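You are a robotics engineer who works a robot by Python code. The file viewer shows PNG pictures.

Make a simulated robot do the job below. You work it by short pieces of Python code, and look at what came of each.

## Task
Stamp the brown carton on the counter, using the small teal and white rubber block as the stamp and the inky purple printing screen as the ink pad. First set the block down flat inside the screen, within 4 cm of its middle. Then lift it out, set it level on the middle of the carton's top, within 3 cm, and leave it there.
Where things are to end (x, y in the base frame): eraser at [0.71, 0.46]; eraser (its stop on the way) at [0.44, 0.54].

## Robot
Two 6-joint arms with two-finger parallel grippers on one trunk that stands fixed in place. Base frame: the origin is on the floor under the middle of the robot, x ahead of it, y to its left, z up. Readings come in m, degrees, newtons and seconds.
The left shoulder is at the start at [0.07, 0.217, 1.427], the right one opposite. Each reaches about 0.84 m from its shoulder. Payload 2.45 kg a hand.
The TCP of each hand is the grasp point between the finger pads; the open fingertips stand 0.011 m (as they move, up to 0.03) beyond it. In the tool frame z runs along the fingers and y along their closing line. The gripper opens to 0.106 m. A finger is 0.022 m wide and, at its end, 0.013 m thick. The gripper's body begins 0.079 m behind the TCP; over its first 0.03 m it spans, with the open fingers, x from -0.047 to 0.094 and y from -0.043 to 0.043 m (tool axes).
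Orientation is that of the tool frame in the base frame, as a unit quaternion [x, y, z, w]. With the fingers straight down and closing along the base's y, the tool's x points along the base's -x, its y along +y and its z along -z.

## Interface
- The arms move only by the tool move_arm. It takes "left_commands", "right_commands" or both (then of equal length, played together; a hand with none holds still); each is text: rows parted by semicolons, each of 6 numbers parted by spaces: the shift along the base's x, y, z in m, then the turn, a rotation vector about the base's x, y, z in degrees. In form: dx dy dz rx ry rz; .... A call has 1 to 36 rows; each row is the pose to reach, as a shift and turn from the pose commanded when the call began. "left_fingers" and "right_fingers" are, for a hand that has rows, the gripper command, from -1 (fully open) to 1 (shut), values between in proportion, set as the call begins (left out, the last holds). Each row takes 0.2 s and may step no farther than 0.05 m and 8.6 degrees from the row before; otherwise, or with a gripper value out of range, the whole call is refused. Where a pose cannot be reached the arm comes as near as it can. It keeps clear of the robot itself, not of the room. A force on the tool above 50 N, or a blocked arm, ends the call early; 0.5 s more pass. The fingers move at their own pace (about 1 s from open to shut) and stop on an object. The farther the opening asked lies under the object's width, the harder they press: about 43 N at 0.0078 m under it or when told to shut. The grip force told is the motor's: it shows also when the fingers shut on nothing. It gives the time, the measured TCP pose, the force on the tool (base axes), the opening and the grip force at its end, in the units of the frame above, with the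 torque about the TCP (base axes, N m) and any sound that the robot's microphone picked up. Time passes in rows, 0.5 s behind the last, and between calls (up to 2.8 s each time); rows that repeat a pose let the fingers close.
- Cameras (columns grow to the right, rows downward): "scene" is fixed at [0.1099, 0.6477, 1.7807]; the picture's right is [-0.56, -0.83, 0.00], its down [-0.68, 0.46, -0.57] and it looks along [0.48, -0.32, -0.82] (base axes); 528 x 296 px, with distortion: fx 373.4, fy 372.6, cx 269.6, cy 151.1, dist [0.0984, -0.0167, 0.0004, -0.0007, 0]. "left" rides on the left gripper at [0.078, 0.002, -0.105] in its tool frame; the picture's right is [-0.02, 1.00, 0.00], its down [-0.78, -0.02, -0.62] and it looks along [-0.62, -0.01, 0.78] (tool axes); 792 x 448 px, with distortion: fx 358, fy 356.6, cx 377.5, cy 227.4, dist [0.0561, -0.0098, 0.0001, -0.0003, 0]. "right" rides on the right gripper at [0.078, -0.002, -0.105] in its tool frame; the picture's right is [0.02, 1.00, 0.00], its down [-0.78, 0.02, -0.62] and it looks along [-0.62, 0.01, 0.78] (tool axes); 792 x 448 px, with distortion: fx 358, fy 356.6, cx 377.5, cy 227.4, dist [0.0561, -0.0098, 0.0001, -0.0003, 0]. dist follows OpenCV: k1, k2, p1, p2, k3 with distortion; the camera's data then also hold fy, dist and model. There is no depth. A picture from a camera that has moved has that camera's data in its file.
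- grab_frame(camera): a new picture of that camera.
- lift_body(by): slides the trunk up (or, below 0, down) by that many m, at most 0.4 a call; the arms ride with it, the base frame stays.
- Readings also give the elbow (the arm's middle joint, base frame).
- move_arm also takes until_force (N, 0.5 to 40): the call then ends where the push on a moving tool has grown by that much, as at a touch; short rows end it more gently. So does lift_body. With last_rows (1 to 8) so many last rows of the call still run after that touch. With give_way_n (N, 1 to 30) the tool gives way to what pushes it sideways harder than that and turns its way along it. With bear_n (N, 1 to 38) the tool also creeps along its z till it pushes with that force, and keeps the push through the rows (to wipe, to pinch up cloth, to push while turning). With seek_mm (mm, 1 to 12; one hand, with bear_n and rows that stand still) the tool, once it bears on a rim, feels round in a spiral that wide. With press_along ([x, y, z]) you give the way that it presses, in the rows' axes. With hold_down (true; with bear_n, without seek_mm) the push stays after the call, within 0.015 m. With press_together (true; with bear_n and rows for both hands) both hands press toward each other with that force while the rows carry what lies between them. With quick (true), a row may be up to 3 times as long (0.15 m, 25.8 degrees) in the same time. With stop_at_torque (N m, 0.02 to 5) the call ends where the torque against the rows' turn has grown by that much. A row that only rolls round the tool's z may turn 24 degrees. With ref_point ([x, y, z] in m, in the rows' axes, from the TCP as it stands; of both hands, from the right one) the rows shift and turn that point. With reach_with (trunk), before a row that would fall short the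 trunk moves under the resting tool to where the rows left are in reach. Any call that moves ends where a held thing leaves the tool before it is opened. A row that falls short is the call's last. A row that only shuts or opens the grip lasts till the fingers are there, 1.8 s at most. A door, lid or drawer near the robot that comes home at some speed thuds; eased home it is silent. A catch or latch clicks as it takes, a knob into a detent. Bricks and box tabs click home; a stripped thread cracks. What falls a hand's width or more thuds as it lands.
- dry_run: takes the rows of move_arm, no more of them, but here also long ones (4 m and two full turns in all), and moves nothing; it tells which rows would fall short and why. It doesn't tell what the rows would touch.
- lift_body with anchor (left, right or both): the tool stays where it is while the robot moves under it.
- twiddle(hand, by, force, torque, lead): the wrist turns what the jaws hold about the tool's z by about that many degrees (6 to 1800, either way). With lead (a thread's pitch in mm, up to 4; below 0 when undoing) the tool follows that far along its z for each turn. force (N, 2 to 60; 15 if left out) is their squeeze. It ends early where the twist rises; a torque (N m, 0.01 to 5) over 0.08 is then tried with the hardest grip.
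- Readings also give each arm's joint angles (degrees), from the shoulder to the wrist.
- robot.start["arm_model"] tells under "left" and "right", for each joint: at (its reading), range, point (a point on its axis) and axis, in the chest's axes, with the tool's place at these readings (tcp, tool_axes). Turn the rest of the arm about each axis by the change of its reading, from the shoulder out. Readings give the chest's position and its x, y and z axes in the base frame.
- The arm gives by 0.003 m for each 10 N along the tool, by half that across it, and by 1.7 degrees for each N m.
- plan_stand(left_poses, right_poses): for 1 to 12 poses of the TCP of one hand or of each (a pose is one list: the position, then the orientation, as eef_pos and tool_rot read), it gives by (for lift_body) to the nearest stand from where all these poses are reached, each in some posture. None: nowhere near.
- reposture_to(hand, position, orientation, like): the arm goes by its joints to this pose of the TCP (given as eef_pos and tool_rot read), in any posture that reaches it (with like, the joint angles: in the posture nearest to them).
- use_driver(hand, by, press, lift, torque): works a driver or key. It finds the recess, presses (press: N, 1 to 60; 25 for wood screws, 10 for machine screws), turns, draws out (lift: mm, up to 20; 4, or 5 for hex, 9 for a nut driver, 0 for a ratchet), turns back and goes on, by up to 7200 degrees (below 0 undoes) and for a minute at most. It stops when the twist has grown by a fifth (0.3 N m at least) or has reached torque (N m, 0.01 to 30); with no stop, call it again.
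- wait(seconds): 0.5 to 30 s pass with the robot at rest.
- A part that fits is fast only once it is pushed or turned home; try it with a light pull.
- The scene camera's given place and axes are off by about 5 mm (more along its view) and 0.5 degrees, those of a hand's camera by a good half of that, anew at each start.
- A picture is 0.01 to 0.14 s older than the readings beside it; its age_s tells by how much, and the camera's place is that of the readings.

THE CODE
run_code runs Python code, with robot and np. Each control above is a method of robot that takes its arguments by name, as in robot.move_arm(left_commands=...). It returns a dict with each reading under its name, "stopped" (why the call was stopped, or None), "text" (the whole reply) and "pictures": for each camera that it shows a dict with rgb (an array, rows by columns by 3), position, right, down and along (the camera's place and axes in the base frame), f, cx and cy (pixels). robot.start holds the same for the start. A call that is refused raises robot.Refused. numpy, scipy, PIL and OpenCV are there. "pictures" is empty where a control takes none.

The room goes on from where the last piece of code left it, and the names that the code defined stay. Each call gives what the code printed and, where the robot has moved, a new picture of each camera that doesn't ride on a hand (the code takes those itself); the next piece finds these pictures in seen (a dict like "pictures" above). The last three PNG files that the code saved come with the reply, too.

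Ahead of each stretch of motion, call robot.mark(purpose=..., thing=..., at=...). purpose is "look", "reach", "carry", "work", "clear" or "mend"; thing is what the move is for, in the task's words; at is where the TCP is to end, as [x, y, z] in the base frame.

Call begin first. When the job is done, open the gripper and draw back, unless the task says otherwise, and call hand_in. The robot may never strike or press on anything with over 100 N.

Request:
begin()

```text
The code runs in /workdir/runs/start0.
t: 0.0
left_eef_pos: [0.3916, 0.443, 1.0705]
left_tool_rot: [0.0, 1.0, 0.0, -0.001]
left_ft_force: [0.4, -0.7, 0.2]
left_wrist_torque: [0.0, 0.01, 0.02]
left_grip_width: 0.1059
left_grasp_force: 0.0
left_joint angles: [-18.6, 82.8, 0.0, 108.0, 77.2, -74.5, 18.6]
left_elbow: [0.0865, 0.5127, 1.3823]
right_eef_pos: [0.6411, -0.2163, 1.0256]
right_tool_rot: [0.0, 1.0, -0.001, 0.0]
right_ft_force: [0.5, 0.5, -0.2]
right_wrist_torque: [-0.01, 0.04, 0.03]
right_grip_width: 0.1056
right_grasp_force: 0.0
right_joint angles: [49.0, 0.0, 0.0, 44.6, 0.0, -93.5, 0.0]
right_elbow: [0.3116, -0.218, 1.2543]
trunk travel left (down, up): [-0.9, 0.04]
chest position: [0.0043, 0.0018, 1.4255]
chest axes: [[1.0, 0.0, -0.003], [0.0, 1.0, -0.0012], [0.003, 0.0012, 1.0]]
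at 0 s; pictures: scene
```

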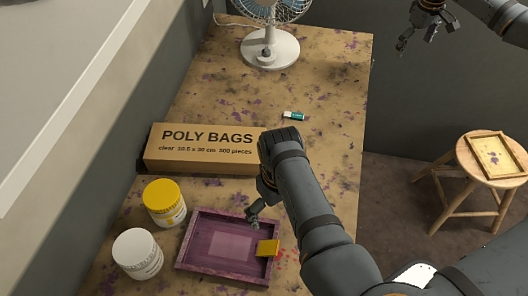

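```python
from PIL import Image
import cv2
print(robot.start.keys())
P={}
for c in ['scene','left','right']:
    r=robot.grab_frame(camera=c)
    p=r['pictures'][c]; P[c]=p
    print(c,{k:v for k,v in p.items() if k!='rgb'})
    im=Image.fromarray(p['rgb'])
    if c=='scene': im=im.resize((528*3,296*3),Image.LANCZOS)
    im.save(c+'0.png')
print(robot.start['arm_model'])
```

```text
dict_keys(['stopped', 'text', 't', 'left_eef_pos', 'left_tool_rot', 'left_ft_force', 'left_wrist_torque', 'left_grip_width', 'left_grasp_force', 'left_joint angles', 'left_elbow', 'right_eef_pos', 'right_tool_rot', 'right_ft_force', 'right_wrist_torque', 'right_grip_width', 'right_grasp_force', 'right_joint angles', 'right_elbow', 'trunk travel left (down, up)', 'chest position', 'chest axes', 'pictures', 'arm_model'])
scene {'position': array([0.1099, 0.6477, 1.7807]), 'right': array([-0.558 , -0.8298,  0.    ]), 'down': array([-0.6794,  0.4569, -0.5742]), 'along': array([ 0.4765, -0.3204, -0.8187]), 'f': 373.4, 'cx': 269.6, 'cy': 151.1, 'fy': 372.6, 'dist': array([ 0.0984, -0.0167,  0.0004, -0.0007,  0.    ]), 'model': 'radial', 'age_s': 0.023}
left {'position': array([0.3151, 0.4446, 1.1766]), 'right': array([ 0.0216,  0.9998, -0.0012]), 'down': array([ 0.7841, -0.0162,  0.6205]), 'along': array([ 0.6203, -0.0144, -0.7843]), 'f': 358.0, 'cx': 377.5, 'cy': 227.4, 'fy': 356.6, 'dist': array([ 0.0561, -0.0098,  0.0001, -0.0003,  0.    ]), 'model': 'radial', 'age_s': 0.042}
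right {'position': array([ 0.564 , -0.2162,  1.1296]), 'right': array([-0.021 ,  0.9998, -0.0012]), 'down': array([0.7836, 0.0172, 0.621 ]), 'along': array([ 0.6209,  0.0121, -0.7838]), 'f': 358.0, 'cx': 377.5, 'cy': 227.4, 'fy': 356.6, 'dist': array([ 0.0561, -0.0098,  0.0001, -0.0003,  0.    ]), 'model': 'radial', 'age_s': 0.03}
{'left': {'at': [-18.62, 82.76, 0.0, 108.02, 77.24, -74.46, 18.56], 'range': [[-66.0, 170.0], [-23.0, 147.0], [0.0, 0.0], [2.0, 144.0], [-164.0, 164.0], [-115.0, 55.0], [-172.0, 172.0]], 'point': [[0.0657, 0.1459, 0.0008], [0.0657, 0.2149, 0.0009], [0.0621, 0.3035, -0.0097], [0.0818, 0.5102, -0.0437], [0.1837, 0.5065, -0.0772], [0.3842, 0.4393, -0.1351], [0.3845, 0.4394, -0.1901]], 'axis': [[0.0, -1.0, -0.0012], [0.9486, 0.0004, -0.3164], [0.0, 0.0, 0.0], [-0.3138, -0.1249, -0.9412], [-0.9145, 0.3065, 0.2642], [-0.3185, -0.9479, -0.0026], [-0.0044, -0.0013, 1.0]], 'slides': [False, False, False, False, False, False, False], 'tcp': [0.3852, 0.4396, -0.3521], 'tool_axes': [[-1.0, 0.0002, -0.0044], [0.0002, 1.0, 0.0013], [0.0044, 0.0013, -1.0]]}, 'right': {'at': [48.98, 0.03, 0.0, 44.61, 0.03, -93.47, -0.02], 'range': [[-66.0, 170.0], [-23.0, 147.0], [0.0, 0.0], [2.0, 144.0], [-164.0, 164.0], [-115.0, 55.0], [-172.0, 172.0]], 'point': [[0.0657, -0.1494, 0.0005], [0.0657, -0.2184, 0.0004], [0.1332, -0.2184, -0.058], [0.3101, -0.2183, -0.1719], [0.415, -0.2184, -0.1946], [0.6338, -0.2185, -0.1803], [0.634, -0.2184, -0.2353]], 'axis': [[0.0, -1.0, -0.0012], [-0.6541, 0.0009, -0.7564], [0.0, 0.0, 0.0], [-0.0004, -1.0, -0.0009], [0.9978, -0.0004, 0.0656], [-0.0003, -1.0, -0.0014], [0.005, 0.0014, -1.0]], 'slides': [False, False, False, False, False, False, False], 'tcp': [0.6349, -0.2182, -0.3973], 'tool_axes': [[-1.0, 0.0, -0.005], [0.0, 1.0, 0.0014],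 [0.005, 0.0014, -1.0]]}}
at 0 s; pictures: scene0.png, left0.png, right0.png
```

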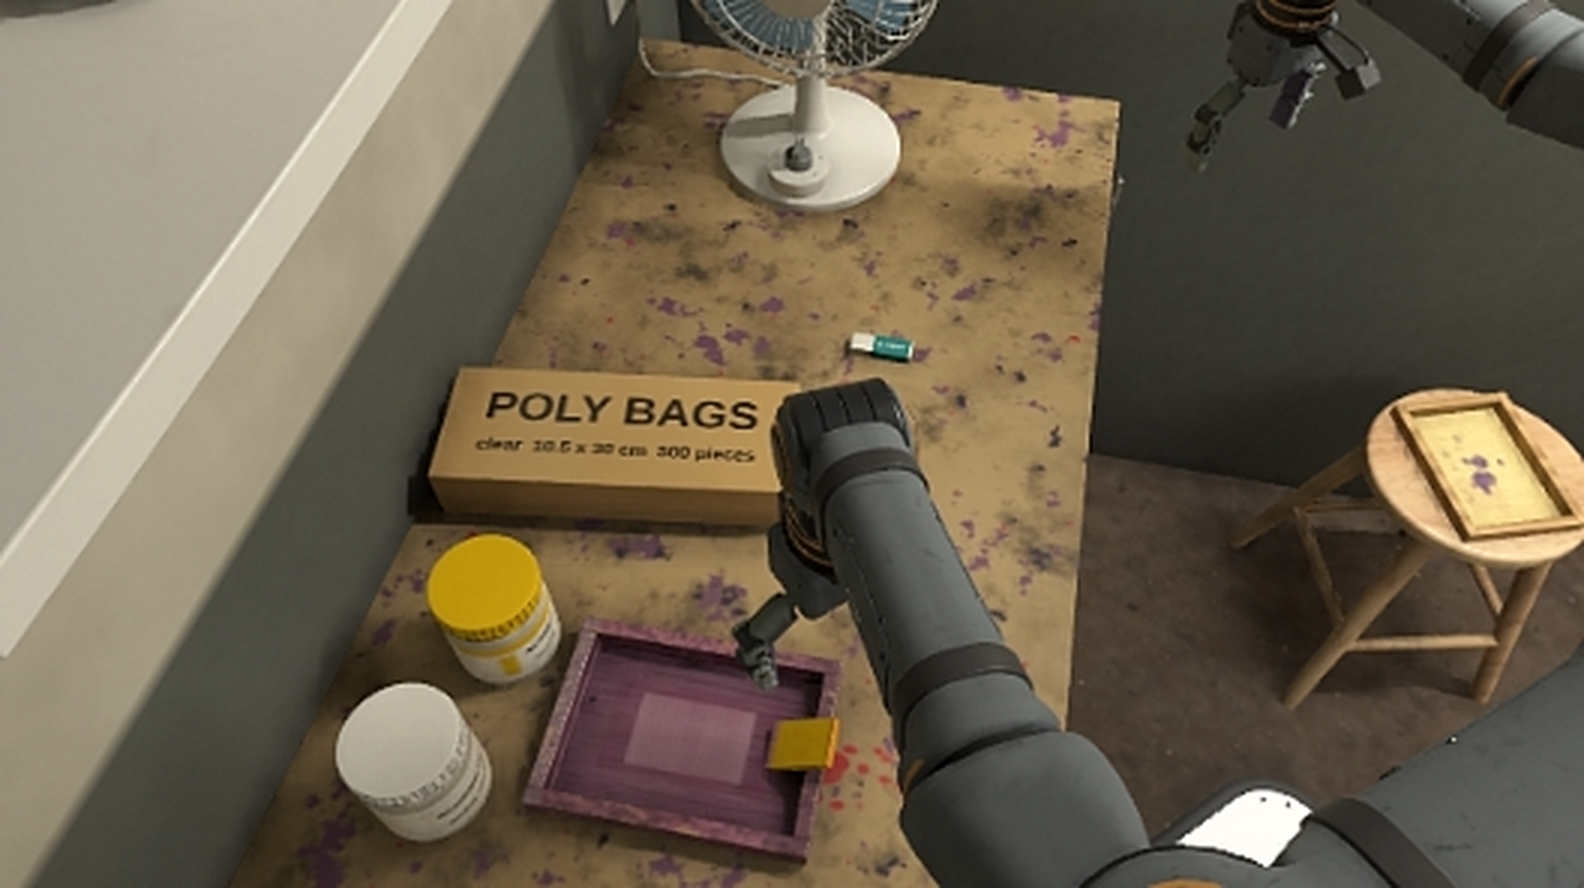

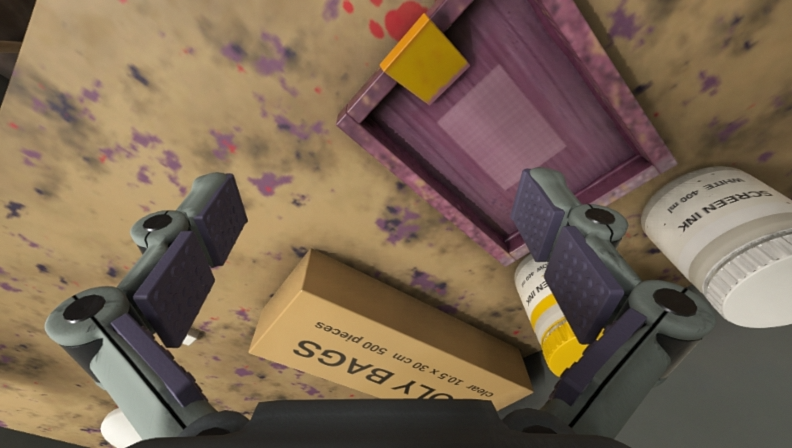

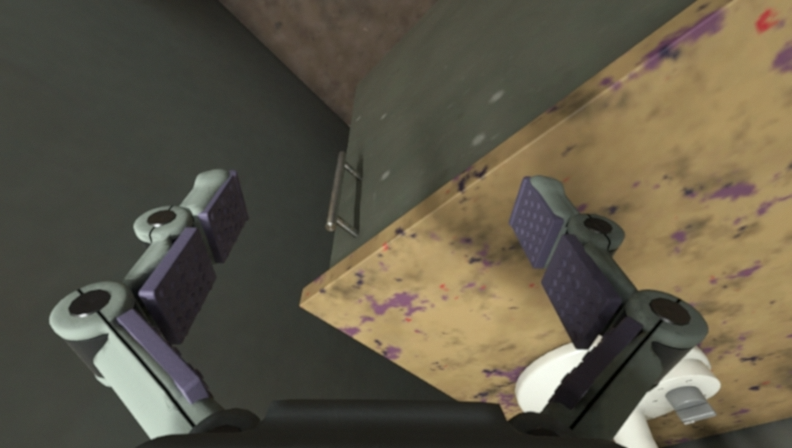

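```python
def ray(p,u,v):
    K=np.array([[p['f'],0,p['cx']],[0,p['fy'],p['cy']],[0,0,1]])
    x,y=cv2.undistortPoints(np.array([[[u,v]]],float),K,np.array(p['dist'],float))[0,0]
    d=x*np.array(p['right'])+y*np.array(p['down'])+np.array(p['along'])
    return np.array(p['position']),d/np.linalg.norm(d)
def onz(p,u,v,z):
    o,d=ray(p,u,v); return o+d*(z-o[2])/d[2]
def tri(*obs):
    A=np.zeros((3,3));b=np.zeros(3);R=[ray(*o) for o in obs]
    for o,d in R:
        M=np.eye(3)-np.outer(d,d);A+=M;b+=M@o
    X=np.linalg.solve(A,b)
    return X.round(4),[round(float(np.linalg.norm(np.cross(X-o,d))),4) for o,d in R]
def proj(p,X):
    X=np.array(X,float)-p['position']
    c=np.array([X@p['right'],X@p['down'],X@p['along']])
    K=np.array([[p['f'],0,p['cx']],[0,p['fy'],p['cy']],[0,0,1]])
    return cv2.projectPoints(c.reshape(1,3),np.zeros(3),np.zeros(3),K,np.array(p['dist'],float))[0].ravel()
from PIL import ImageDraw
def crop(p,box,s,name,pts=None,step=10):
    im=Image.fromarray(p['rgb']).crop(box).resize(((box[2]-box[0])*s,(box[3]-box[1])*s),Image.BICUBIC)
    d=ImageDraw.Draw(im)
    for u in range((box[0]//step+1)*step,box[2],step):
        x=(u-box[0]+.5)*s; d.line([x,0,x,8],fill='cyan'); d.text((x+2,8),str(u),fill='cyan')
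    for v in range((box[1]//step+1)*step,box[3],step):
        y=(v-box[1]+.5)*s; d.line([0,y,8,y],fill='cyan'); d.text((10,y-4),str(v),fill='cyan')
    for q in (pts or []):
        x=(q[0]-box[0]+.5)*s;y=(q[1]-box[1]+.5)*s
        d.ellipse([x-3,y-3,x+3,y+3],outline='red')
    im.save(name)
crop(P['scene'],(272,100,316,130),24,'a.png',step=5)
crop(P['scene'],(130,110,300,296),6,'b.png')
crop(P['left'],(160,0,700,420),3,'c.png',step=20)
S=P['scene'];L=P['left'];R_=P['right']
f=lambda u,v:(S,(u+.5)/3-.5,(v+.5)/3-.5)
print(tri(f(840,660),(L,337,123)))
print(tri(f(524,803),(L,678,164)))
print(tri(f(588,617),(L,505,265)))
print(tri(f(430,477),(L,533,393)))
print(tri(f(800,382),(L,249,351)))
print(tri(f(1120,102),(R_,300,304)))
print(tri(f(851,345),(L,193,340)))
```

```text
(array([0.4116, 0.4145, 0.945 ]), [0.0029, 0.0029])
(array([0.4598, 0.6723, 0.9232]), [0.0016, 0.0016])
(array([0.5716, 0.5631, 0.9209]), [0.0038, 0.0038])
(array([0.7496, 0.6183, 0.9585]), [0.0045, 0.0045])
(array([0.6712, 0.2876, 0.9461]), [0.0056, 0.0056])
(array([ 0.8335, -0.2843,  0.9113]), [0.0024, 0.0024])
(array([0.7156, 0.1936, 0.8982]), [0.0037, 0.0037])
at 0 s; pictures: a.png, b.png, c.png
```

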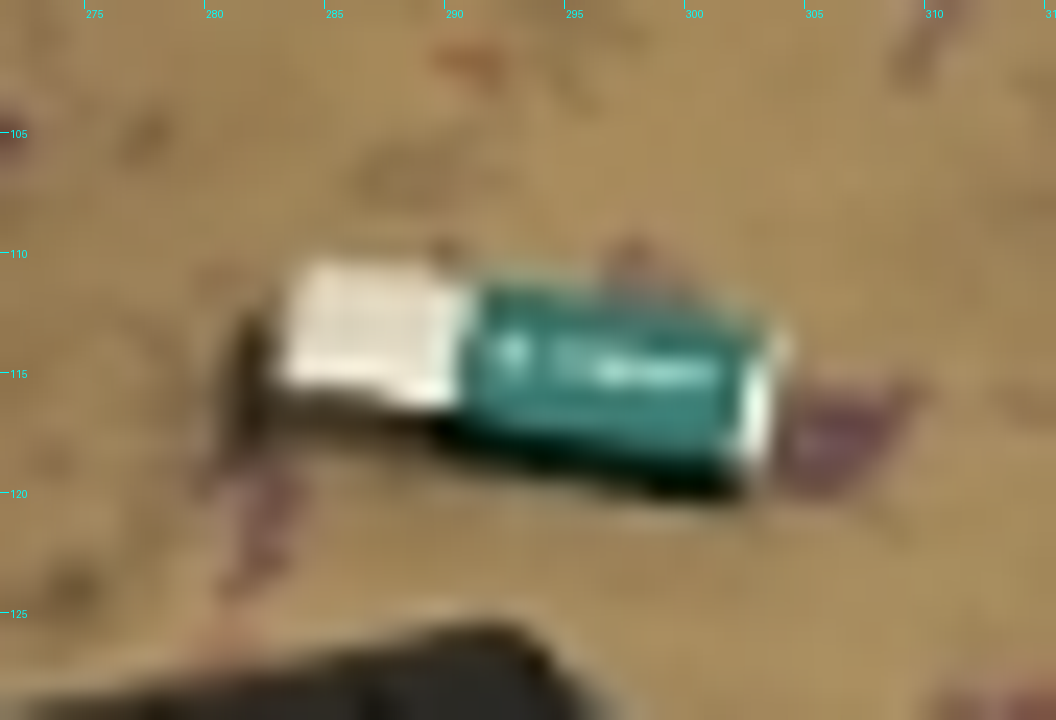

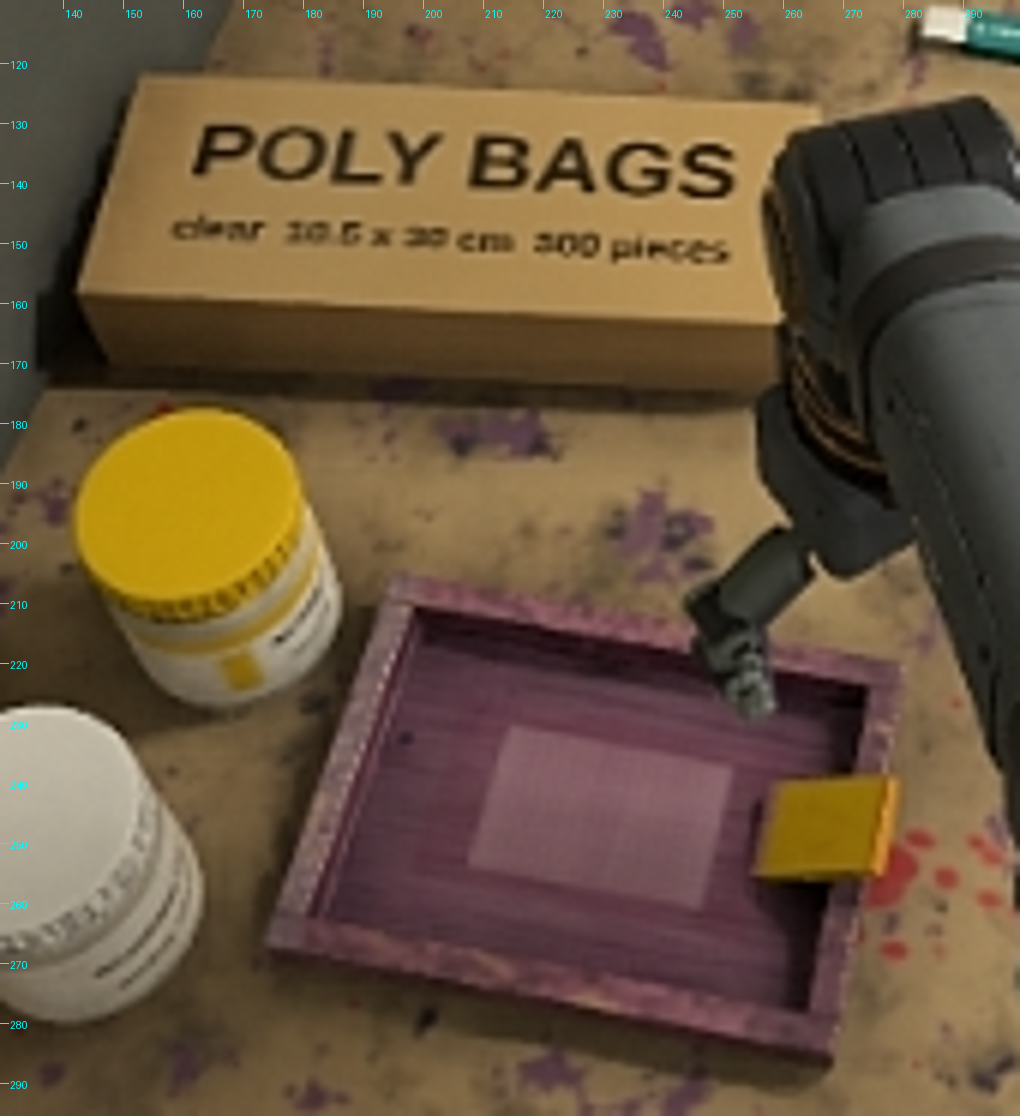

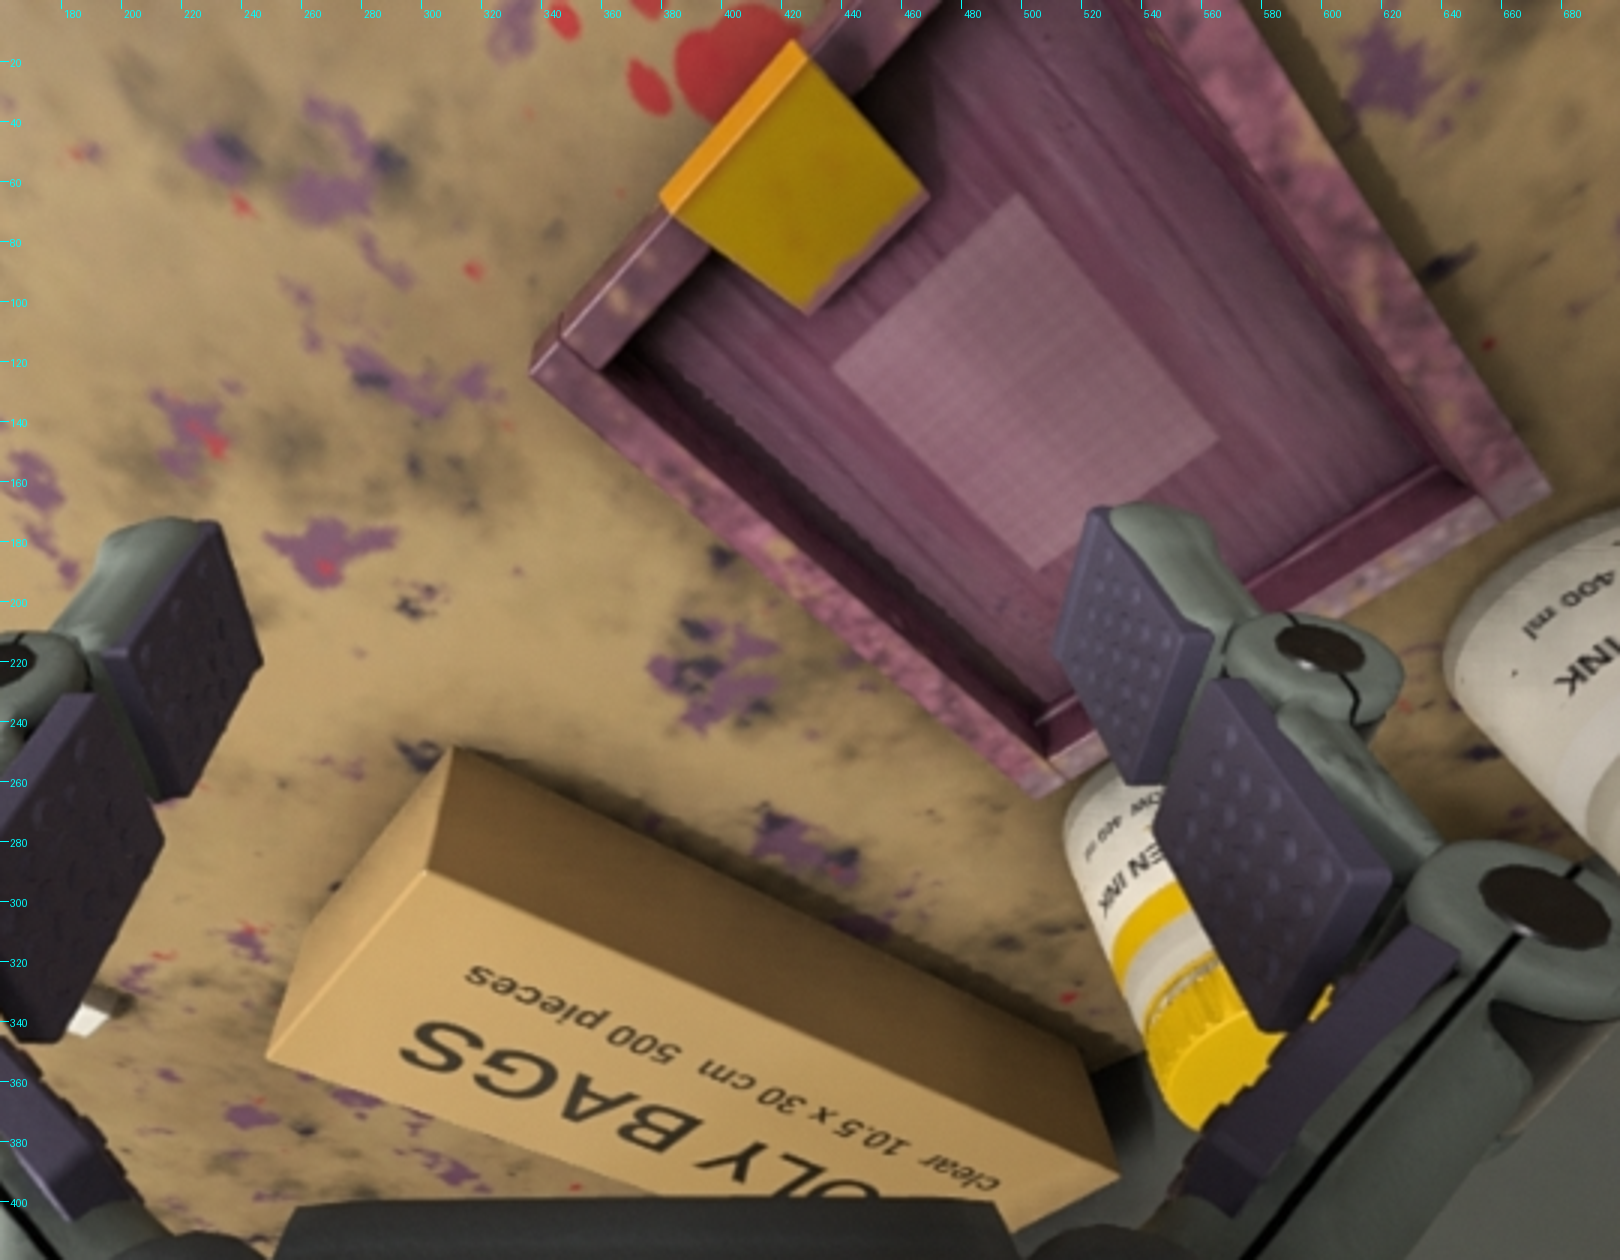

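```python
sb=lambda x,y:(S,130+x/6-.5,110+y/6-.5)
lc=lambda x,y:(L,160+x/3-.5,y/3-.5)
pairs={'sq1':((733,767),(832,367)),'sq2':((700,908),(1019,194)),'sq3':((467,866),(1221,438)),'sq4':((510,727),(1035,571)),
'red':((920,838),(648,87)),'dark':((425,1018),(1443,267)),'splat':((665,535),(715,672)),
'fr1':((903,663),(530,373)),'fr2':((268,940),(1551,490)),'fr3':((394,574),(1037,799)),
'sqg1':((898,776),(660,198)),'sqg2':((882,876),(793,40)),'sqg3':((752,877),(930,195)),'sqg4':((769,782),(806,315)),
'c1':((76,291),(1120,1176)),'c2':((820,105),(266,1056))}
for k,(a,b) in pairs.items(): print(k,tri(sb(*a),lc(*b)))
sa=lambda x,y:(S,272+x/24-.5,100+y/24-.5)
for z in (0.90,0.91,0.92):
    q=np.array([onz(*sa(*a),z) for a in [(305,258),(792,325),(765,465),(277,385)]])
    print(z,q.round(4).tolist(),q.mean(0))
    d=(q[0]+q[3]-q[1]-q[2])/2;print(np.linalg.norm(d),np.degrees(np.arctan2(d[1],d[0])),np.linalg.norm(q[0]+q[1]-q[2]-q[3])/2)
for z in (.95,.96,.97,.98):
    print(z,[onz(*sb(*a),z).round(3).tolist() for a in [(76,291),(141,74),(820,105)]],[onz(*lc(*a),z).round(3).tolist() for a in [(1120,1176),(266,1056),(427,869)]])
print(onz(*lc(453,746),.9))
```

```text
sq1 (array([0.4254, 0.4872, 0.9102]), [0.0019, 0.0019])
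sq2 (array([0.3857, 0.5276, 0.9074]), [0.0012, 0.0012])
sq3 (array([0.4522, 0.5952, 0.9029]), [0.0024, 0.0024])
sq4 (array([0.4939, 0.5535, 0.9028]), [0.0026, 0.0026])
red (array([0.3592, 0.4421, 0.9158]), [0.0001, 0.0001])
dark (array([0.4096, 0.6355, 0.901 ]), [0.0026, 0.0026])
splat (array([0.534 , 0.4564, 0.9   ]), [0.0048, 0.0048])
fr1 (array([0.4114, 0.414 , 0.9447]), [0.0021, 0.0021])
fr2 (array([0.461 , 0.6717, 0.9224]), [0.0032, 0.0032])
fr3 (array([0.5732, 0.5638, 0.9204]), [0.0037, 0.0037])
sqg1 (array([0.3716, 0.4445, 0.9556]), [0.0007, 0.0007])
sqg2 (array([0.3473, 0.4693, 0.9437]), [0.0002, 0.0002])
sqg3 (array([0.3829, 0.5054, 0.9146]), [0.0007, 0.0007])
sqg4 (array([0.4103, 0.4792, 0.9147]), [0.0018, 0.0018])
c1 (array([0.7547, 0.6198, 0.9548]), [0.0056, 0.0056])
c2 (array([0.6711, 0.2876, 0.9467]), [0.0049, 0.0049])
0.9 [[0.7264, 0.1783, 0.9], [0.6819, 0.1328, 0.9], [0.665, 0.1498, 0.9], [0.7108, 0.1937, 0.9]] [0.69602569 0.16362897 0.9       ]
0.06352020583492804 44.73428543739426 0.02297085416691256
0.91 [[0.7194, 0.1836, 0.91], [0.6754, 0.1386, 0.91], [0.6587, 0.1554, 0.91], [0.7039, 0.1989, 0.91]] [0.68937047 0.16912541 0.91      ]
0.06279895903312355 44.73428543739417 0.022710029207597137
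0.92 [[0.7124, 0.1889, 0.92], [0.6689, 0.1445, 0.92], [0.6524, 0.1611, 0.92], [0.6971, 0.204, 0.92]] [0.68271524 0.17462184 0.92      ]
0.062077712231318916 44.73428543739417 0.022449204248281614
0.95 [[0.763, 0.615, 0.95], [0.863, 0.541, 0.95], [0.668, 0.284, 0.95]] [[0.756, 0.626, 0.95], [0.665, 0.295, 0.95], [0.566, 0.368, 0.95]]
0.96 [[0.756, 0.616, 0.96], [0.854, 0.542, 0.96], [0.662, 0.288, 0.96]] [[0.737, 0.618, 0.96], [0.65, 0.302, 0.96], [0.555, 0.372, 0.96]]
0.97 [[0.748, 0.616, 0.97], [0.845, 0.543, 0.97], [0.655, 0.293, 0.97]] [[0.717, 0.61, 0.97], [0.634, 0.308, 0.97], [0.544, 0.375, 0.97]]
0.98 [[0.74, 0.617, 0.98], [0.836, 0.545, 0.98], [0.648, 0.297, 0.98]] [[0.698, 0.602, 0.98], [0.619, 0.315, 0.98], [0.533, 0.379, 0.98]]
[0.55982502 0.36989743 0.9       ]
at 0 s; pictures: none, as the robot has not moved
```

```python
from scipy.spatial.transform import Rotation as Rot
from scipy.optimize import least_squares
M=robot.start['arm_model']['left']
def fk(q,dz=0):
    T=np.eye(4)
    for i in range(7):
        a=np.array(M['axis'][i])
        if not a.any(): continue
        Rm=Rot.from_rotvec(a/np.linalg.norm(a)*np.radians(q[i]-M['at'][i])).as_matrix();p=np.array(M['point'][i])
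        A=np.eye(4);A[:3,:3]=Rm;A[:3,3]=p-Rm@p;T=T@A
    C=np.array(robot.start['chest axes']).T
    return C@(T[:3,:3]@np.array(M['tcp'])+T[:3,3])+np.array(robot.start['chest position'])+[0,0,dz], C@T[:3,:3]@np.array(M['tool_axes']).T
idx=[0,1,3,4,5,6]
def ik(p,Rm,q0,dz=0):
    def full(x):
        q=np.zeros(7);q[idx]=x;return q
    def e(x):
        a,b=fk(full(x),dz);return np.r_[(a-p)*1000,Rot.from_matrix(b@Rm.T).as_rotvec()*300]
    rg=np.array(M['range'])[idx]
    s=least_squares(e,np.clip(np.array(q0)[idx],rg[:,0]+.01,rg[:,1]-.01),bounds=(rg[:,0],rg[:,1]))
    return full(s.x),np.linalg.norm(s.fun)
R0=Rot.from_quat([0,1,0,0])
def ori(yaw,tilt,flip=False):
    return Rot.from_euler('z',yaw,degrees=True)*Rot.from_euler('y',-tilt,degrees=True)*Rot.from_euler('z',180 if flip else 0,degrees=True)*R0
print(fk(M['at'])[0],ori(45,30).as_matrix()[:,2])
for dz in (0,-0.08):
  for flip in (False,True):
    for tilt in (25,30,35,40,45):
        out=[]
        for (x,y,z,yaw) in [(0.69,0.17,0.90,44.7),(0.69,0.17,0.97,44.7),(0.44,0.54,0.905,44.7),(0.44,0.54,1.0,44.7),(0.71,0.457,0.95,44.7),(0.71,0.457,0.95,25)]:
            Rm=ori(yaw,tilt,flip).as_matrix()
            p=np.array([x,y,z+0.01])-Rm[:,2]*0.027
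            q,e=ik(p,Rm,[30,30,0,50,20,-60,-120 if flip else 20],dz)
            out.append('%.0f:%s'%(e,q[idx].round().astype(int).tolist()))
        print(dz,flip,tilt,*out)
for y in (-.053,.053):
    for x in (-.011,.011):
        print(proj(L,np.array(robot.start['left_eef_pos'])+R0.apply([x,y,0.011])))
```

```text
[0.3884437  0.44097748 1.07171688] [ 0.35355339  0.35355339 -0.8660254 ]
0 False 25 8:[56, -11, 11, -32, -55, 69] 0:[46, -12, 40, -29, -73, 58] 0:[-12, 49, 89, 29, -60, 51] 0:[-24, 78, 103, 47, -57, 69] 15:[60, 15, 11, -7, -50, 36] 7:[60, 18, 11, 6, -47, 8]
0 False 30 5:[54, -12, 11, -39, -53, 74] 0:[43, -14, 44, -36, -71, 60] 0:[-15, 48, 91, 22, -56, 56] 0:[-31, 82, 106, 40, -53, 81] 5:[59, 14, 11, -12, -46, 41] 0:[50, 18, 27, 6, -48, 11]
0 False 35 3:[53, -13, 11, -48, -52, 80] 0:[40, -16, 46, -42, -69, 62] 0:[-18, 47, 93, 14, -53, 62] 0:[-35, 84, 108, 30, -52, 90] 0:[51, 14, 24, -15, -48, 44] 0:[42, 19, 38, 6, -47, 14]
0 False 40 2:[51, -15, 11, -56, -51, 87] 0:[37, -17, 47, -49, -66, 65] 0:[-20, 44, 94, 5, -50, 67] 0:[-35, 79, 110, 20, -54, 94] 0:[45, 13, 33, -20, -47, 48] 0:[37, 18, 44, 4, -44, 17]
0 False 45 4:[49, -16, 11, -65, -51, 93] 0:[36, -18, 47, -57, -63, 69] 0:[-21, 42, 94, -4, -48, 72] 0:[-34, 73, 111, 10, -56, 94] 0:[41, 12, 37, -26, -45, 53] 0:[32, 18, 48, 1, -39, 21]
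0 True 25 8:[56, -11, 11, -32, -55, -111] 0:[46, -12, 40, -29, -73, -122] 0:[-12, 49, 89, 29, -60, -129] 0:[-24, 78, 103, 47, -57, -111] 15:[60, 15, 11, -7, -50, -144] 7:[60, 18, 11, 6, -47, -172]
0 True 30 5:[54, -12, 11, -39, -53, -106] 0:[43, -14, 44, -36, -71, -120] 0:[-15, 48, 91, 22, -56, -124] 0:[-31, 82, 106, 40, -53, -99] 5:[59, 14, 11, -12, -46, -139] 0:[50, 18, 27, 6, -48, -169]
0 True 35 3:[53, -13, 11, -48, -52, -100] 0:[40, -16, 46, -42, -68, -118] 0:[-18, 47, 93, 14, -53, -118] 0:[-35, 84, 108, 30, -52, -90] 0:[51, 14, 24, -15, -48, -136] 0:[42, 19, 38, 6, -47, -166]
0 True 40 2:[51, -15, 11, -56, -51, -93] 0:[37, -17, 47, -49, -66, -115] 0:[-20, 44, 94, 5, -50, -113] 0:[-35, 79, 110, 20, -54, -86] 0:[45, 13, 33, -20, -47, -132] 0:[37, 18, 44, 4, -44, -163]
0 True 45 4:[49, -16, 11, -65, -51, -87] 0:[36, -18, 47, -57, -63, -111] 0:[-21, 42, 94, -4, -48, -108] 0:[-34, 73, 111, 10, -56, -86] 0:[41, 12, 37, -26, -45, -127] 0:[32, 18, 48, 1, -39, -159]
-0.08 False 25 0:[46, -12, 43, -29, -75, 57] 0:[46, -14, 55, -29, -86, 51] 0:[-21, 70, 101, 43, -60, 65] 27:[-20, 90, 105, 60, -63, 71] 0:[57, 17, 31, -5, -68, 33] 0:[52, 20, 39, 8, -68, 10]
-0.08 False 30 0:[42, -14, 46, -36, -73, 58] 0:[43, -16, 58, -35, -83, 52] 0:[-25, 72, 104, 36, -57, 73] 32:[-23, 90, 108, 51, -62, 79] 0:[50, 16, 42, -7, -68, 36] 0:[45, 21, 49, 8, -66, 13]
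-0.08 False 35 0:[40, -16, 49, -42, -70, 61] 0:[40, -18, 61, -42, -80, 53] 0:[-28, 71, 106, 27, -56, 79] 35:[-26, 90, 111, 42, -62, 87] 0:[45, 15, 49, -10, -66, 38] 0:[39, 21, 56, 8, -63, 15]
-0.08 False 40 0:[37, -17, 50, -49, -67, 64] 0:[37, -19, 62, -48, -76, 55] 0:[-30, 69, 108, 17, -55, 84] 36:[-29, 90, 114, 32, -62, 95] 0:[40, 15, 54, -14, -63, 41] 0:[34, 21, 61, 6, -59, 17]
-0.08 False 45 0:[35, -19, 50, -56, -64, 68] 0:[34, -21, 63, -54, -72, 57] 0:[-31, 65, 108, 7, -56, 87] 35:[-33, 90, 116, 22, -63, 102] 0:[37, 14, 58, -18, -60, 44] 0:[30, 21, 65, 4, -54, 20]
-0.08 True 25 0:[46, -12, 43, -29, -75, -123] 0:[46, -14, 55, -29, -86, -129] 0:[-21, 70, 101, 43, -60, -115] 27:[-20, 90, 105, 60, -63, -109] 0:[57, 17, 31, -5, -68, -147] 0:[52, 20, 39, 8, -68, -170]
-0.08 True 30 0:[42, -14, 46, -36, -73, -122] 0:[43, -16, 58, -35, -83, -128] 0:[-25, 72, 104, 36, -57, -107] 32:[-23, 90, 108, 51, -62, -101] 0:[50, 16, 42, -7, -68, -144] 0:[45, 21, 49, 8, -66, -167]
-0.08 True 35 0:[40, -16, 49, -42, -70, -119] 0:[40, -18, 61, -42, -80, -127] 0:[-28, 71, 106, 27, -56, -101] 35:[-26, 90, 111, 42, -62, -93] 0:[45, 15, 49, -10, -66, -142] 0:[39, 21, 56, 8, -63, -165]
-0.08 True 40 0:[37, -17, 50, -49, -67, -116] 0:[37, -19, 62, -48, -76, -125] 0:[-30, 69, 108, 17, -55, -96] 36:[-29, 90, 114, 32, -62, -85] 0:[40, 15, 54, -14, -63, -139] 0:[34, 21, 61, 6, -59, -163]
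-0.08 True 45 0:[35, -19, 50, -56, -64, -112] 0:[34, -21, 63, -54, -72, -123] 0:[-31, 65, 108, 7, -56, -93] 34:[-33, 90, 116, 22, -63, -78] 0:[37, 14, 58, -18, -60, -136] 0:[30, 21, 65, 4, -54, -160]
[248.47348706 219.66042986]
[233.56660089 172.21772036]
[509.98654388 215.33698825]
[522.8077151  166.88719293]
at 0 s; pictures: none, as the robot has not moved
```

```python
from scipy.spatial.transform import Slerp
from scipy.interpolate import CubicSpline, PchipInterpolator
cur_p=np.array(robot.start['left_eef_pos']);cur_R=Rot.from_quat(robot.start['left_tool_rot'])
def rows(ps,Rs):
    return '; '.join(' '.join('%.5f'%v for v in np.r_[p-cur_p,(r*cur_R.inv()).as_rotvec(degrees=True)]) for p,r in zip(ps,Rs))
def ease(n,a=0.25):
    t=np.arange(1,n+1)/n;v=1/(1-a)
    return np.where(t<a,v*t*t/(2*a),np.where(t>1-a,1-v*(1-t)**2/(2*a),v*(t-a/2)))
def path(pts,R1,n,rspan=(0,1)):
    pts=np.array([cur_p]+list(pts));s=np.r_[0,np.cumsum(np.linalg.norm(np.diff(pts,axis=0),axis=1))];s/=s[-1]
    e=ease(n);ps=PchipInterpolator(s,pts)(e)
    sl=Slerp([0,1],Rot.concatenate([cur_R,R1]))
    return list(ps),[sl(np.clip((x-rspan[0])/(rspan[1]-rspan[0]),0,1)) for x in e]
Rg=ori(44.7,35,True);zg=Rg.as_matrix()[:,2]
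pg=np.array([0.689,0.17,0.91])-zg*0.027
ps,Rs=path([[0.56,0.28,1.05],pg+[0,0,0.07]],Rg,24)
print(robot.dry_run(left_commands=rows(ps+[pg+[0,0,.03],pg],Rs+[Rg,Rg]))['text'])
poses=[list(np.r_[np.array(p)-zg*.027,Rg.as_quat()]) for p in [(0.689,0.17,0.905),(0.44,0.54,0.91),(0.44,0.54,0.98),(0.71,0.458,0.955)]]
print(robot.plan_stand(left_poses=[[float(v) for v in p] for p in poses]))
for dz in(-0.03,-0.04):
  for p in [(0.689,0.17,0.91),(0.56,0.36,1.0),(0.48,0.48,0.99),(0.44,0.54,0.91),(0.44,0.54,0.97),(0.71,0.458,0.96)]:
    q,e=ik(np.array(p)-zg*.027,Rg.as_matrix(),[30,30,0,50,20,-60,-120],dz);print(dz,p,q.round(),round(e))
```

```text
left hand would fall short: row 8, 19, 20, 21, 22, 23, 24, 25, 26 (row 8: joint 5 at its end (1 is at the shoulder); short by 0.012 m and 4.0 degrees; another posture of the arm reaches the last pose; with reach_with the robot looks for a place from which the rows are in reach)
{'stopped': None, 'text': 'by: None', 'by': None, 'pictures': {}}
-0.03 (0.689, 0.17, 0.91) [  43.  -14.    0.   34.  -44.  -61. -111.] 0
-0.03 (0.56, 0.36, 1.0) [  10.   10.    0.  101.  -14.  -86. -137.] 0
-0.03 (0.48, 0.48, 0.99) [ -11.   49.    0.  109.   17.  -75. -117.] 0
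-0.03 (0.44, 0.54, 0.91) [ -20.   52.    0.   98.   18.  -55. -115.] 0
-0.03 (0.44, 0.54, 0.97) [-30.  74.   0. 107.  28. -55. -98.] 0
-0.03 (0.71, 0.458, 0.96) [  47.   14.    0.   37.  -12.  -56. -139.] 0
-0.04 (0.689, 0.17, 0.91) [  42.  -15.    0.   38.  -43.  -63. -113.] 0
-0.04 (0.56, 0.36, 1.0) [  10.   10.    0.  102.  -14.  -87. -137.] 0
-0.04 (0.48, 0.48, 0.99) [ -11.   51.    0.  110.   19.  -76. -116.] 0
-0.04 (0.44, 0.54, 0.91) [ -21.   55.    0.   99.   19.  -56. -113.] 0
-0.04 (0.44, 0.54, 0.97) [-35.  84.   0. 108.  30. -52. -90.] 0
-0.04 (0.71, 0.458, 0.96) [  46.   15.    0.   40.  -12.  -58. -140.] 0
at 0 s; pictures: scene
```

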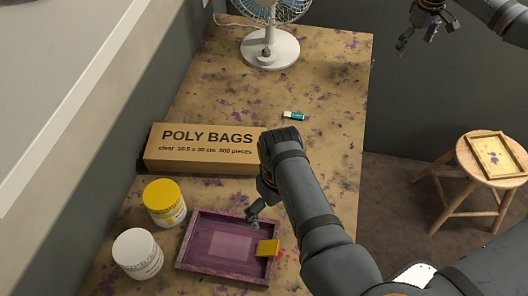

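```python
def stand(lst):
    return robot.plan_stand(left_poses=[[float(v) for v in np.r_[np.array(p)-r.as_matrix()[:,2]*.027,r.as_quat()]] for p,r in lst])['by']
for flip in (False,True):
    for tilt in (15,20,25,30,35):
        r=ori(44.7,tilt,flip)
        print(flip,tilt,[stand([(p,r)]) for p in [(0.689,0.17,0.905),(0.689,0.17,0.98),(0.44,0.54,0.91),(0.44,0.54,0.97),(0.71,0.458,0.955)]],stand([((0.71,0.458,0.955),ori(28,tilt,flip))]))
q=M['at']
for p,r in zip(ps,Rs):
    q,e=ik(p,r.as_matrix(),q);print(p.round(3),q.round(),round(e))
```

```text
False 15 [-0.3, -0.2, -0.1, 0.0, None] None
False 20 [-0.3, -0.2, 0.0, 0.0, None] None
False 25 [-0.3, -0.2, 0.0, 0.0, None] -0.2
False 30 [-0.3, -0.2, 0.0, 0.0, -0.2] -0.2
False 35 [-0.4, -0.3, 0.0, 0.0, -0.2] -0.2
True 15 [-0.3, -0.2, -0.1, 0.0, None] None
True 20 [-0.3, -0.2, 0.0, 0.0, None] None
True 25 [-0.3, -0.2, 0.0, 0.0, None] -0.2
True 30 [-0.3, -0.2, 0.0, 0.0, -0.2] -0.2
True 35 [-0.4, -0.3, 0.0, 0.0, -0.2] -0.2
[0.393 0.442 1.07 ] [-13.  75.   0. 107.  71. -82.  16.] 0
[0.397 0.438 1.07 ] [ -9.  69.   0. 107.  67. -87.  13.] 0
[0.404 0.431 1.07 ] [ -5.  62.   0. 106.  60. -94.   9.] 0
[0.414 0.422 1.07 ] [   0.   54.    0.  106.   52. -101.    3.] 0
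[0.427 0.41  1.069] [   5.   46.    0.  105.   43. -107.   -6.] 0
[0.442 0.395 1.068] [   9.   37.    0.  103.   32. -112.  -16.] 0
[0.458 0.38  1.067] [  13.   29.    0.  102.   20. -115.  -27.] 0
[0.475 0.364 1.065] [  15.   22.    0.   99.   10. -115.  -38.] 3
[0.491 0.348 1.062] [  18.   16.    0.   97.    0. -115.  -48.] 0
[0.507 0.332 1.06 ] [  20.   10.    0.   94.   -8. -113.  -57.] 0
[0.523 0.316 1.057] [  22.    5.    0.   92.  -15. -110.  -66.] 0
[0.539 0.301 1.054] [  23.    1.    0.   88.  -20. -107.  -73.] 0
[0.555 0.285 1.051] [  25.   -2.    0.   85.  -25. -103.  -80.] 0
[0.571 0.269 1.048] [ 26.  -5.   0.  82. -29. -99. -86.] 0
[0.587 0.253 1.043] [ 27.  -8.   0.  78. -32. -95. -91.] 0
[0.602 0.238 1.038] [ 29. -10.   0.  74. -35. -91. -97.] 0
[0.617 0.222 1.032] [  30.  -12.    0.   70.  -37.  -87. -102.] 0
[0.633 0.206 1.025] [  32.  -13.    0.   65.  -39.  -83. -106.] 0
[0.647 0.192 1.018] [  34.  -14.    0.   60.  -40.  -78. -110.] 0
[0.658 0.18  1.013] [  36.  -15.    0.   56.  -41.  -75. -113.] 0
[0.667 0.171 1.008] [  37.  -15.    0.   52.  -42.  -72. -115.] 0
[0.673 0.164 1.005] [  38.  -15.    0.   49.  -42.  -70. -117.] 0
[0.677 0.16  1.003] [  39.  -16.    0.   47.  -42.  -69. -118.] 0
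[0.678 0.159 1.002] [  40.  -16.    0.   47.  -42.  -69. -118.] 0
at 0 s; pictures: scene
```

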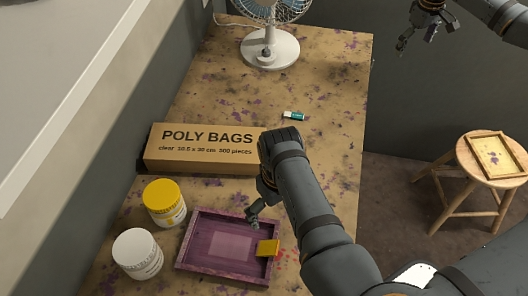

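```python
def dr(p,r):
    pt=np.array(p)-r.as_matrix()[:,2]*.027
    t=robot.dry_run(left_commands=rows([np.array([0.5,0.38,1.0]),pt],[r,r]))['text']
    q,e=ik(pt,r.as_matrix(),[30,30,0,50,20,-60,0])
    print(p,q.round(),round(e),t)
for tilt in (20,35):
    for p in [(0.6,0.25,1.0),(0.65,0.2,1.0),(0.689,0.17,0.98),(0.689,0.17,0.91),(0.71,0.458,0.96),(0.71,0.458,1.0)]:
        dr(p,ori(44.7,tilt))
for tilt in (20,30,40):
    dr((0.689,0.17,0.91),ori(0,tilt))
    dr((0.71,0.458,0.96),ori(21,tilt))
```

```text
(0.6, 0.25, 1.0) [ 25.  -4.   0.  81. -18. -91.  43.] 0 every row is in reach
(0.65, 0.2, 1.0) [ 37.  -9.   0.  62. -22. -86.  48.] 0 every row is in reach
(0.689, 0.17, 0.98) [ 50. -10.   0.  35. -23. -74.  56.] 0 every row is in reach
(0.689, 0.17, 0.91) [ 57.  -9.   0.  11. -25. -57.  63.] 13 left hand would fall short: row 2 (row 2: the arm is stretched; short by 0.014 m and 0.0 degrees; the last pose is in reach with the trunk moved by -0.05 m; with reach_with the robot looks for a place from which the rows are in reach)
(0.71, 0.458, 0.96) [ 61.  16.   0.  11.  -3. -54.  33.] 26 left hand would fall short: row 2 (row 2: the arm is stretched; short by 0.028 m and 0.0 degrees; the last pose is in reach with the trunk moved by -0.1 m; with reach_with the robot looks for a place from which the rows are in reach)
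(0.71, 0.458, 1.0) [ 65.  17.   0.  11.  -4. -58.  32.] 15 left hand would fall short: row 2 (row 2: the arm is stretched; short by 0.014 m and 0.0 degrees; the last pose is in reach with the trunk moved by -0.05 m; with reach_with the robot looks for a place from which the rows are in reach)
(0.6, 0.25, 1.0) [ 16. -11.   0.  87. -35. -78.  45.] 0 left hand would fall short: row 2 (row 2: the arm would meet the robot's body; short by 0.016 m and 0.0 degrees; the last pose is in reach with the trunk moved by -0.25 m; with reach_with the robot looks for a place from which the rows are in reach)
(0.65, 0.2, 1.0) [ 28. -15.   0.  69. -41. -75.  52.] 0 left hand would fall short: row 2 (row 2: the arm would meet the robot's body; short by 0.073 m and 0.0 degrees; the last pose is in reach with the trunk moved by -0.3 m; with reach_with the robot looks for a place from which the rows are in reach)
(0.689, 0.17, 0.98) [ 40. -16.   0.  47. -42. -69.  62.] 0 left hand would fall short: row 2 (row 2: the arm would meet the robot's body; short by 0.096 m and 0.0 degrees; the last pose is in reach with the trunk moved by -0.3 m; with reach_with the robot looks for a place from which the rows are in reach)
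(0.689, 0.17, 0.91) [ 53. -13.   0.  11. -48. -52.  80.] 2 every row is in reach
(0.71, 0.458, 0.96) [ 51.  14.   0.  23. -15. -48.  44.] 0 every row is in reach
(0.71, 0.458, 1.0) [ 46.  15.   0.  40. -12. -58.  40.] 0 every row is in reach
(0.689, 0.17, 0.91) [ 44.  -5.   0.  35.  -5. -59.   4.] 0 every row is in reach
(0.71, 0.458, 0.96) [ 61.  19.   0.  11.   9. -51.   2.] 20 left hand would fall short: row 2 (row 2: the arm is stretched; short by 0.021 m and 0.0 degrees; the last pose is in reach with the trunk moved by -0.1 m; with reach_with the robot looks for a place from which the rows are in reach)
(0.689, 0.17, 0.91) [ 32.  -5.   0.  51.  -6. -53.   4.] 0 every row is in reach
(0.71, 0.458, 0.96) [ 50.  19.   0.  27.  10. -48.   5.] 0 every row is in reach
(0.689, 0.17, 0.91) [ 24.  -5.   0.  59.  -8. -43.   4.] 0 every row is in reach
(0.71, 0.458, 0.96) [ 36.  20.   0.  44.   9. -43.  10.] 0 every row is in reach
at 0 s; pictures: scene
```

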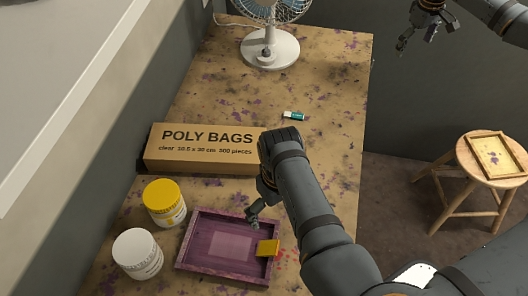

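```python
def ok(p,r):
    pt=np.array(p)-r.as_matrix()[:,2]*.027
    t=robot.dry_run(left_commands=rows([np.array([0.5,0.42,1.02]),pt],[r,r]))['text']
    q,e=ik(pt,r.as_matrix(),[30,30,0,50,20,-60,0])
    import re
    m=re.search(r'short by ([\d.]+)',t)
    return ('ok' if t.startswith('every') else ('B' if 'body' in t else 'S' if 'stretch' in t else 'X')+m.group(1))+'(r%d e%d)'%(q[1],q[3])
for tilt in (18,20,22,24,26):
    print(tilt,'block',[ok((0.689,0.168,z),ori(44.7,tilt)) for z in (0.94,0.96,0.98,1.0,1.02,1.04)])
    print(tilt,'carton',[ok((0.71,0.458,z),ori(22,tilt)) for z in (0.99,1.01,1.03,1.05)])
    for yaw in (45,70):print(tilt,'screen',yaw,[ok((0.44,0.54,z),ori(yaw,tilt)) for z in (0.96,0.98,1.0,1.02,1.04)])
```

```text
18 block ['ok(r-9 e10)', 'ok(r-9 e21)', 'ok(r-9 e31)', 'ok(r-10 e37)', 'ok(r-10 e41)', 'ok(r-10 e45)']
18 carton ['S0.017(r19 e10)', 'S0.01(r19 e10)', 'S0.005(r19 e10)', 'ok(r20 e10)']
18 screen 45 ['ok(r56 e90)', 'ok(r61 e93)', 'ok(r67 e96)', 'ok(r73 e98)', 'X0.005(r89 e100)']
18 screen 70 ['ok(r48 e88)', 'ok(r51 e90)', 'ok(r54 e93)', 'ok(r58 e95)', 'ok(r62 e97)']
20 block ['ok(r-9 e10)', 'ok(r-10 e26)', 'ok(r-10 e34)', 'ok(r-10 e40)', 'ok(r-11 e44)', 'ok(r-11 e47)']
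20 carton ['S0.01(r19 e10)', 'ok(r19 e10)', 'ok(r19 e10)', 'ok(r20 e24)']
20 screen 45 ['ok(r57 e92)', 'ok(r62 e95)', 'ok(r68 e97)', 'ok(r76 e99)', 'X0.009(r89 e101)']
20 screen 70 ['ok(r47 e89)', 'ok(r51 e92)', 'ok(r54 e94)', 'ok(r58 e96)', 'ok(r62 e98)']
22 block ['ok(r-10 e16)', 'ok(r-11 e30)', 'ok(r-11 e37)', 'ok(r-11 e42)', 'ok(r-12 e46)', 'ok(r-12 e49)']
22 carton ['ok(r19 e10)', 'ok(r19 e16)', 'ok(r20 e27)', 'ok(r20 e33)']
22 screen 45 ['ok(r58 e93)', 'ok(r63 e96)', 'ok(r70 e99)', 'ok(r80 e101)', 'X0.014(r89 e102)']
22 screen 70 ['ok(r47 e90)', 'ok(r50 e93)', 'ok(r53 e95)', 'ok(r57 e98)', 'ok(r61 e100)']
24 block ['ok(r-11 e22)', 'ok(r-11 e32)', 'ok(r-12 e39)', 'ok(r-12 e44)', 'ok(r-12 e48)', 'ok(r-13 e51)']
24 carton ['ok(r19 e15)', 'ok(r20 e28)', 'ok(r20 e34)', 'ok(r21 e38)']
24 screen 45 ['ok(r58 e95)', 'ok(r64 e98)', 'ok(r71 e100)', 'ok(r84 e102)', 'X0.016(r89 e103)']
24 screen 70 ['ok(r46 e91)', 'ok(r49 e94)', 'ok(r53 e97)', 'ok(r57 e99)', 'ok(r61 e101)']
26 block ['ok(r-11 e26)', 'ok(r-12 e35)', 'ok(r-12 e41)', 'ok(r-13 e45)', 'ok(r-13 e49)', 'ok(r-13 e53)']
26 carton ['ok(r19 e27)', 'ok(r20 e34)', 'ok(r20 e39)', 'ok(r21 e43)']
26 screen 45 ['ok(r58 e96)', 'ok(r64 e99)', 'ok(r72 e101)', 'X0.006(r89 e104)', 'X0.019(r89 e104)']
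26 screen 70 ['ok(r45 e92)', 'ok(r48 e95)', 'ok(r52 e98)', 'ok(r56 e100)', 'ok(r60 e102)']
at 0 s; pictures: scene
```

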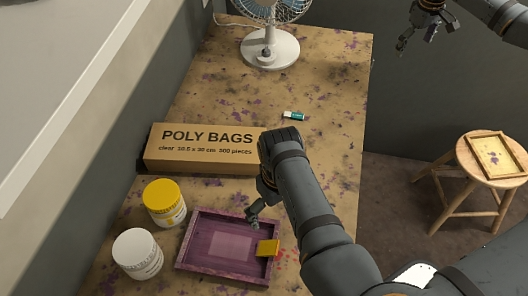

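```python
def go(ps,Rs,**k):
    global cur_p,cur_R,last
    r=robot.move_arm(left_commands=rows(ps,Rs),**k);last=r
    if r['stopped'] is None: cur_p=np.array(ps[-1]);cur_R=Rs[-1]
    else: cur_p=np.array(r['left_eef_pos']);cur_R=Rot.from_quat(r['left_tool_rot'])
    print('\n'.join(l for l in r['text'].split('\n') if not l.startswith('right')));print('cmd',cur_p.round(4),cur_R.as_quat().round(4))
    return r
TILT=25
Rg=ori(44.7,TILT);zg=Rg.as_matrix()[:,2]
pg=np.array([0.689,0.17,0.91])-zg*0.027
ps,Rs=path([[0.55,0.295,1.06],pg+[0,0,0.10]],Rg,14)
t=robot.dry_run(left_commands=rows(ps,Rs))['text'];print(t)
if t.startswith('every'):
    robot.mark(purpose='reach',thing='teal and white rubber block',at=[float(v) for v in pg])
    r=go(ps,Rs,left_fingers=0.0)
    L1=robot.grab_frame(camera='left')['pictures']['left'];Image.fromarray(L1['rgb']).resize((1584,896),Image.BICUBIC).save('l1.png')
```

```text
every row is in reach
t: 4.0
left_eef_pos: [0.6788, 0.1615, 1.0368]
left_tool_rot: [-0.372, 0.903, 0.081, 0.2]
left_ft_force: [-0.1, -0.6, -1.0]
left_wrist_torque: [0.02, -0.02, 0.01]
left_grip_width: 0.0531
left_grasp_force: 0.1
left_joint angles: [42.8, -13.2, 0.0, 51.9, -29.6, -79.9, 53.7]
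left_elbow: [0.2904, 0.1511, 1.234]
left joints allow a turn about the tool's z of: [220.0, -110.0]
trunk travel left (down, up): [-0.9, 0.04]
chest position: [0.0059, -0.0011, 1.427]
chest axes: [[1.0, 0.0, -0.004], [0.0, 1.0, 0.0003], [0.004, -0.0003, 1.0]]
cmd [0.6809 0.162  1.0345] [-0.3712  0.903   0.0823  0.2002]
at 4 s; pictures: scene, l1.png
```

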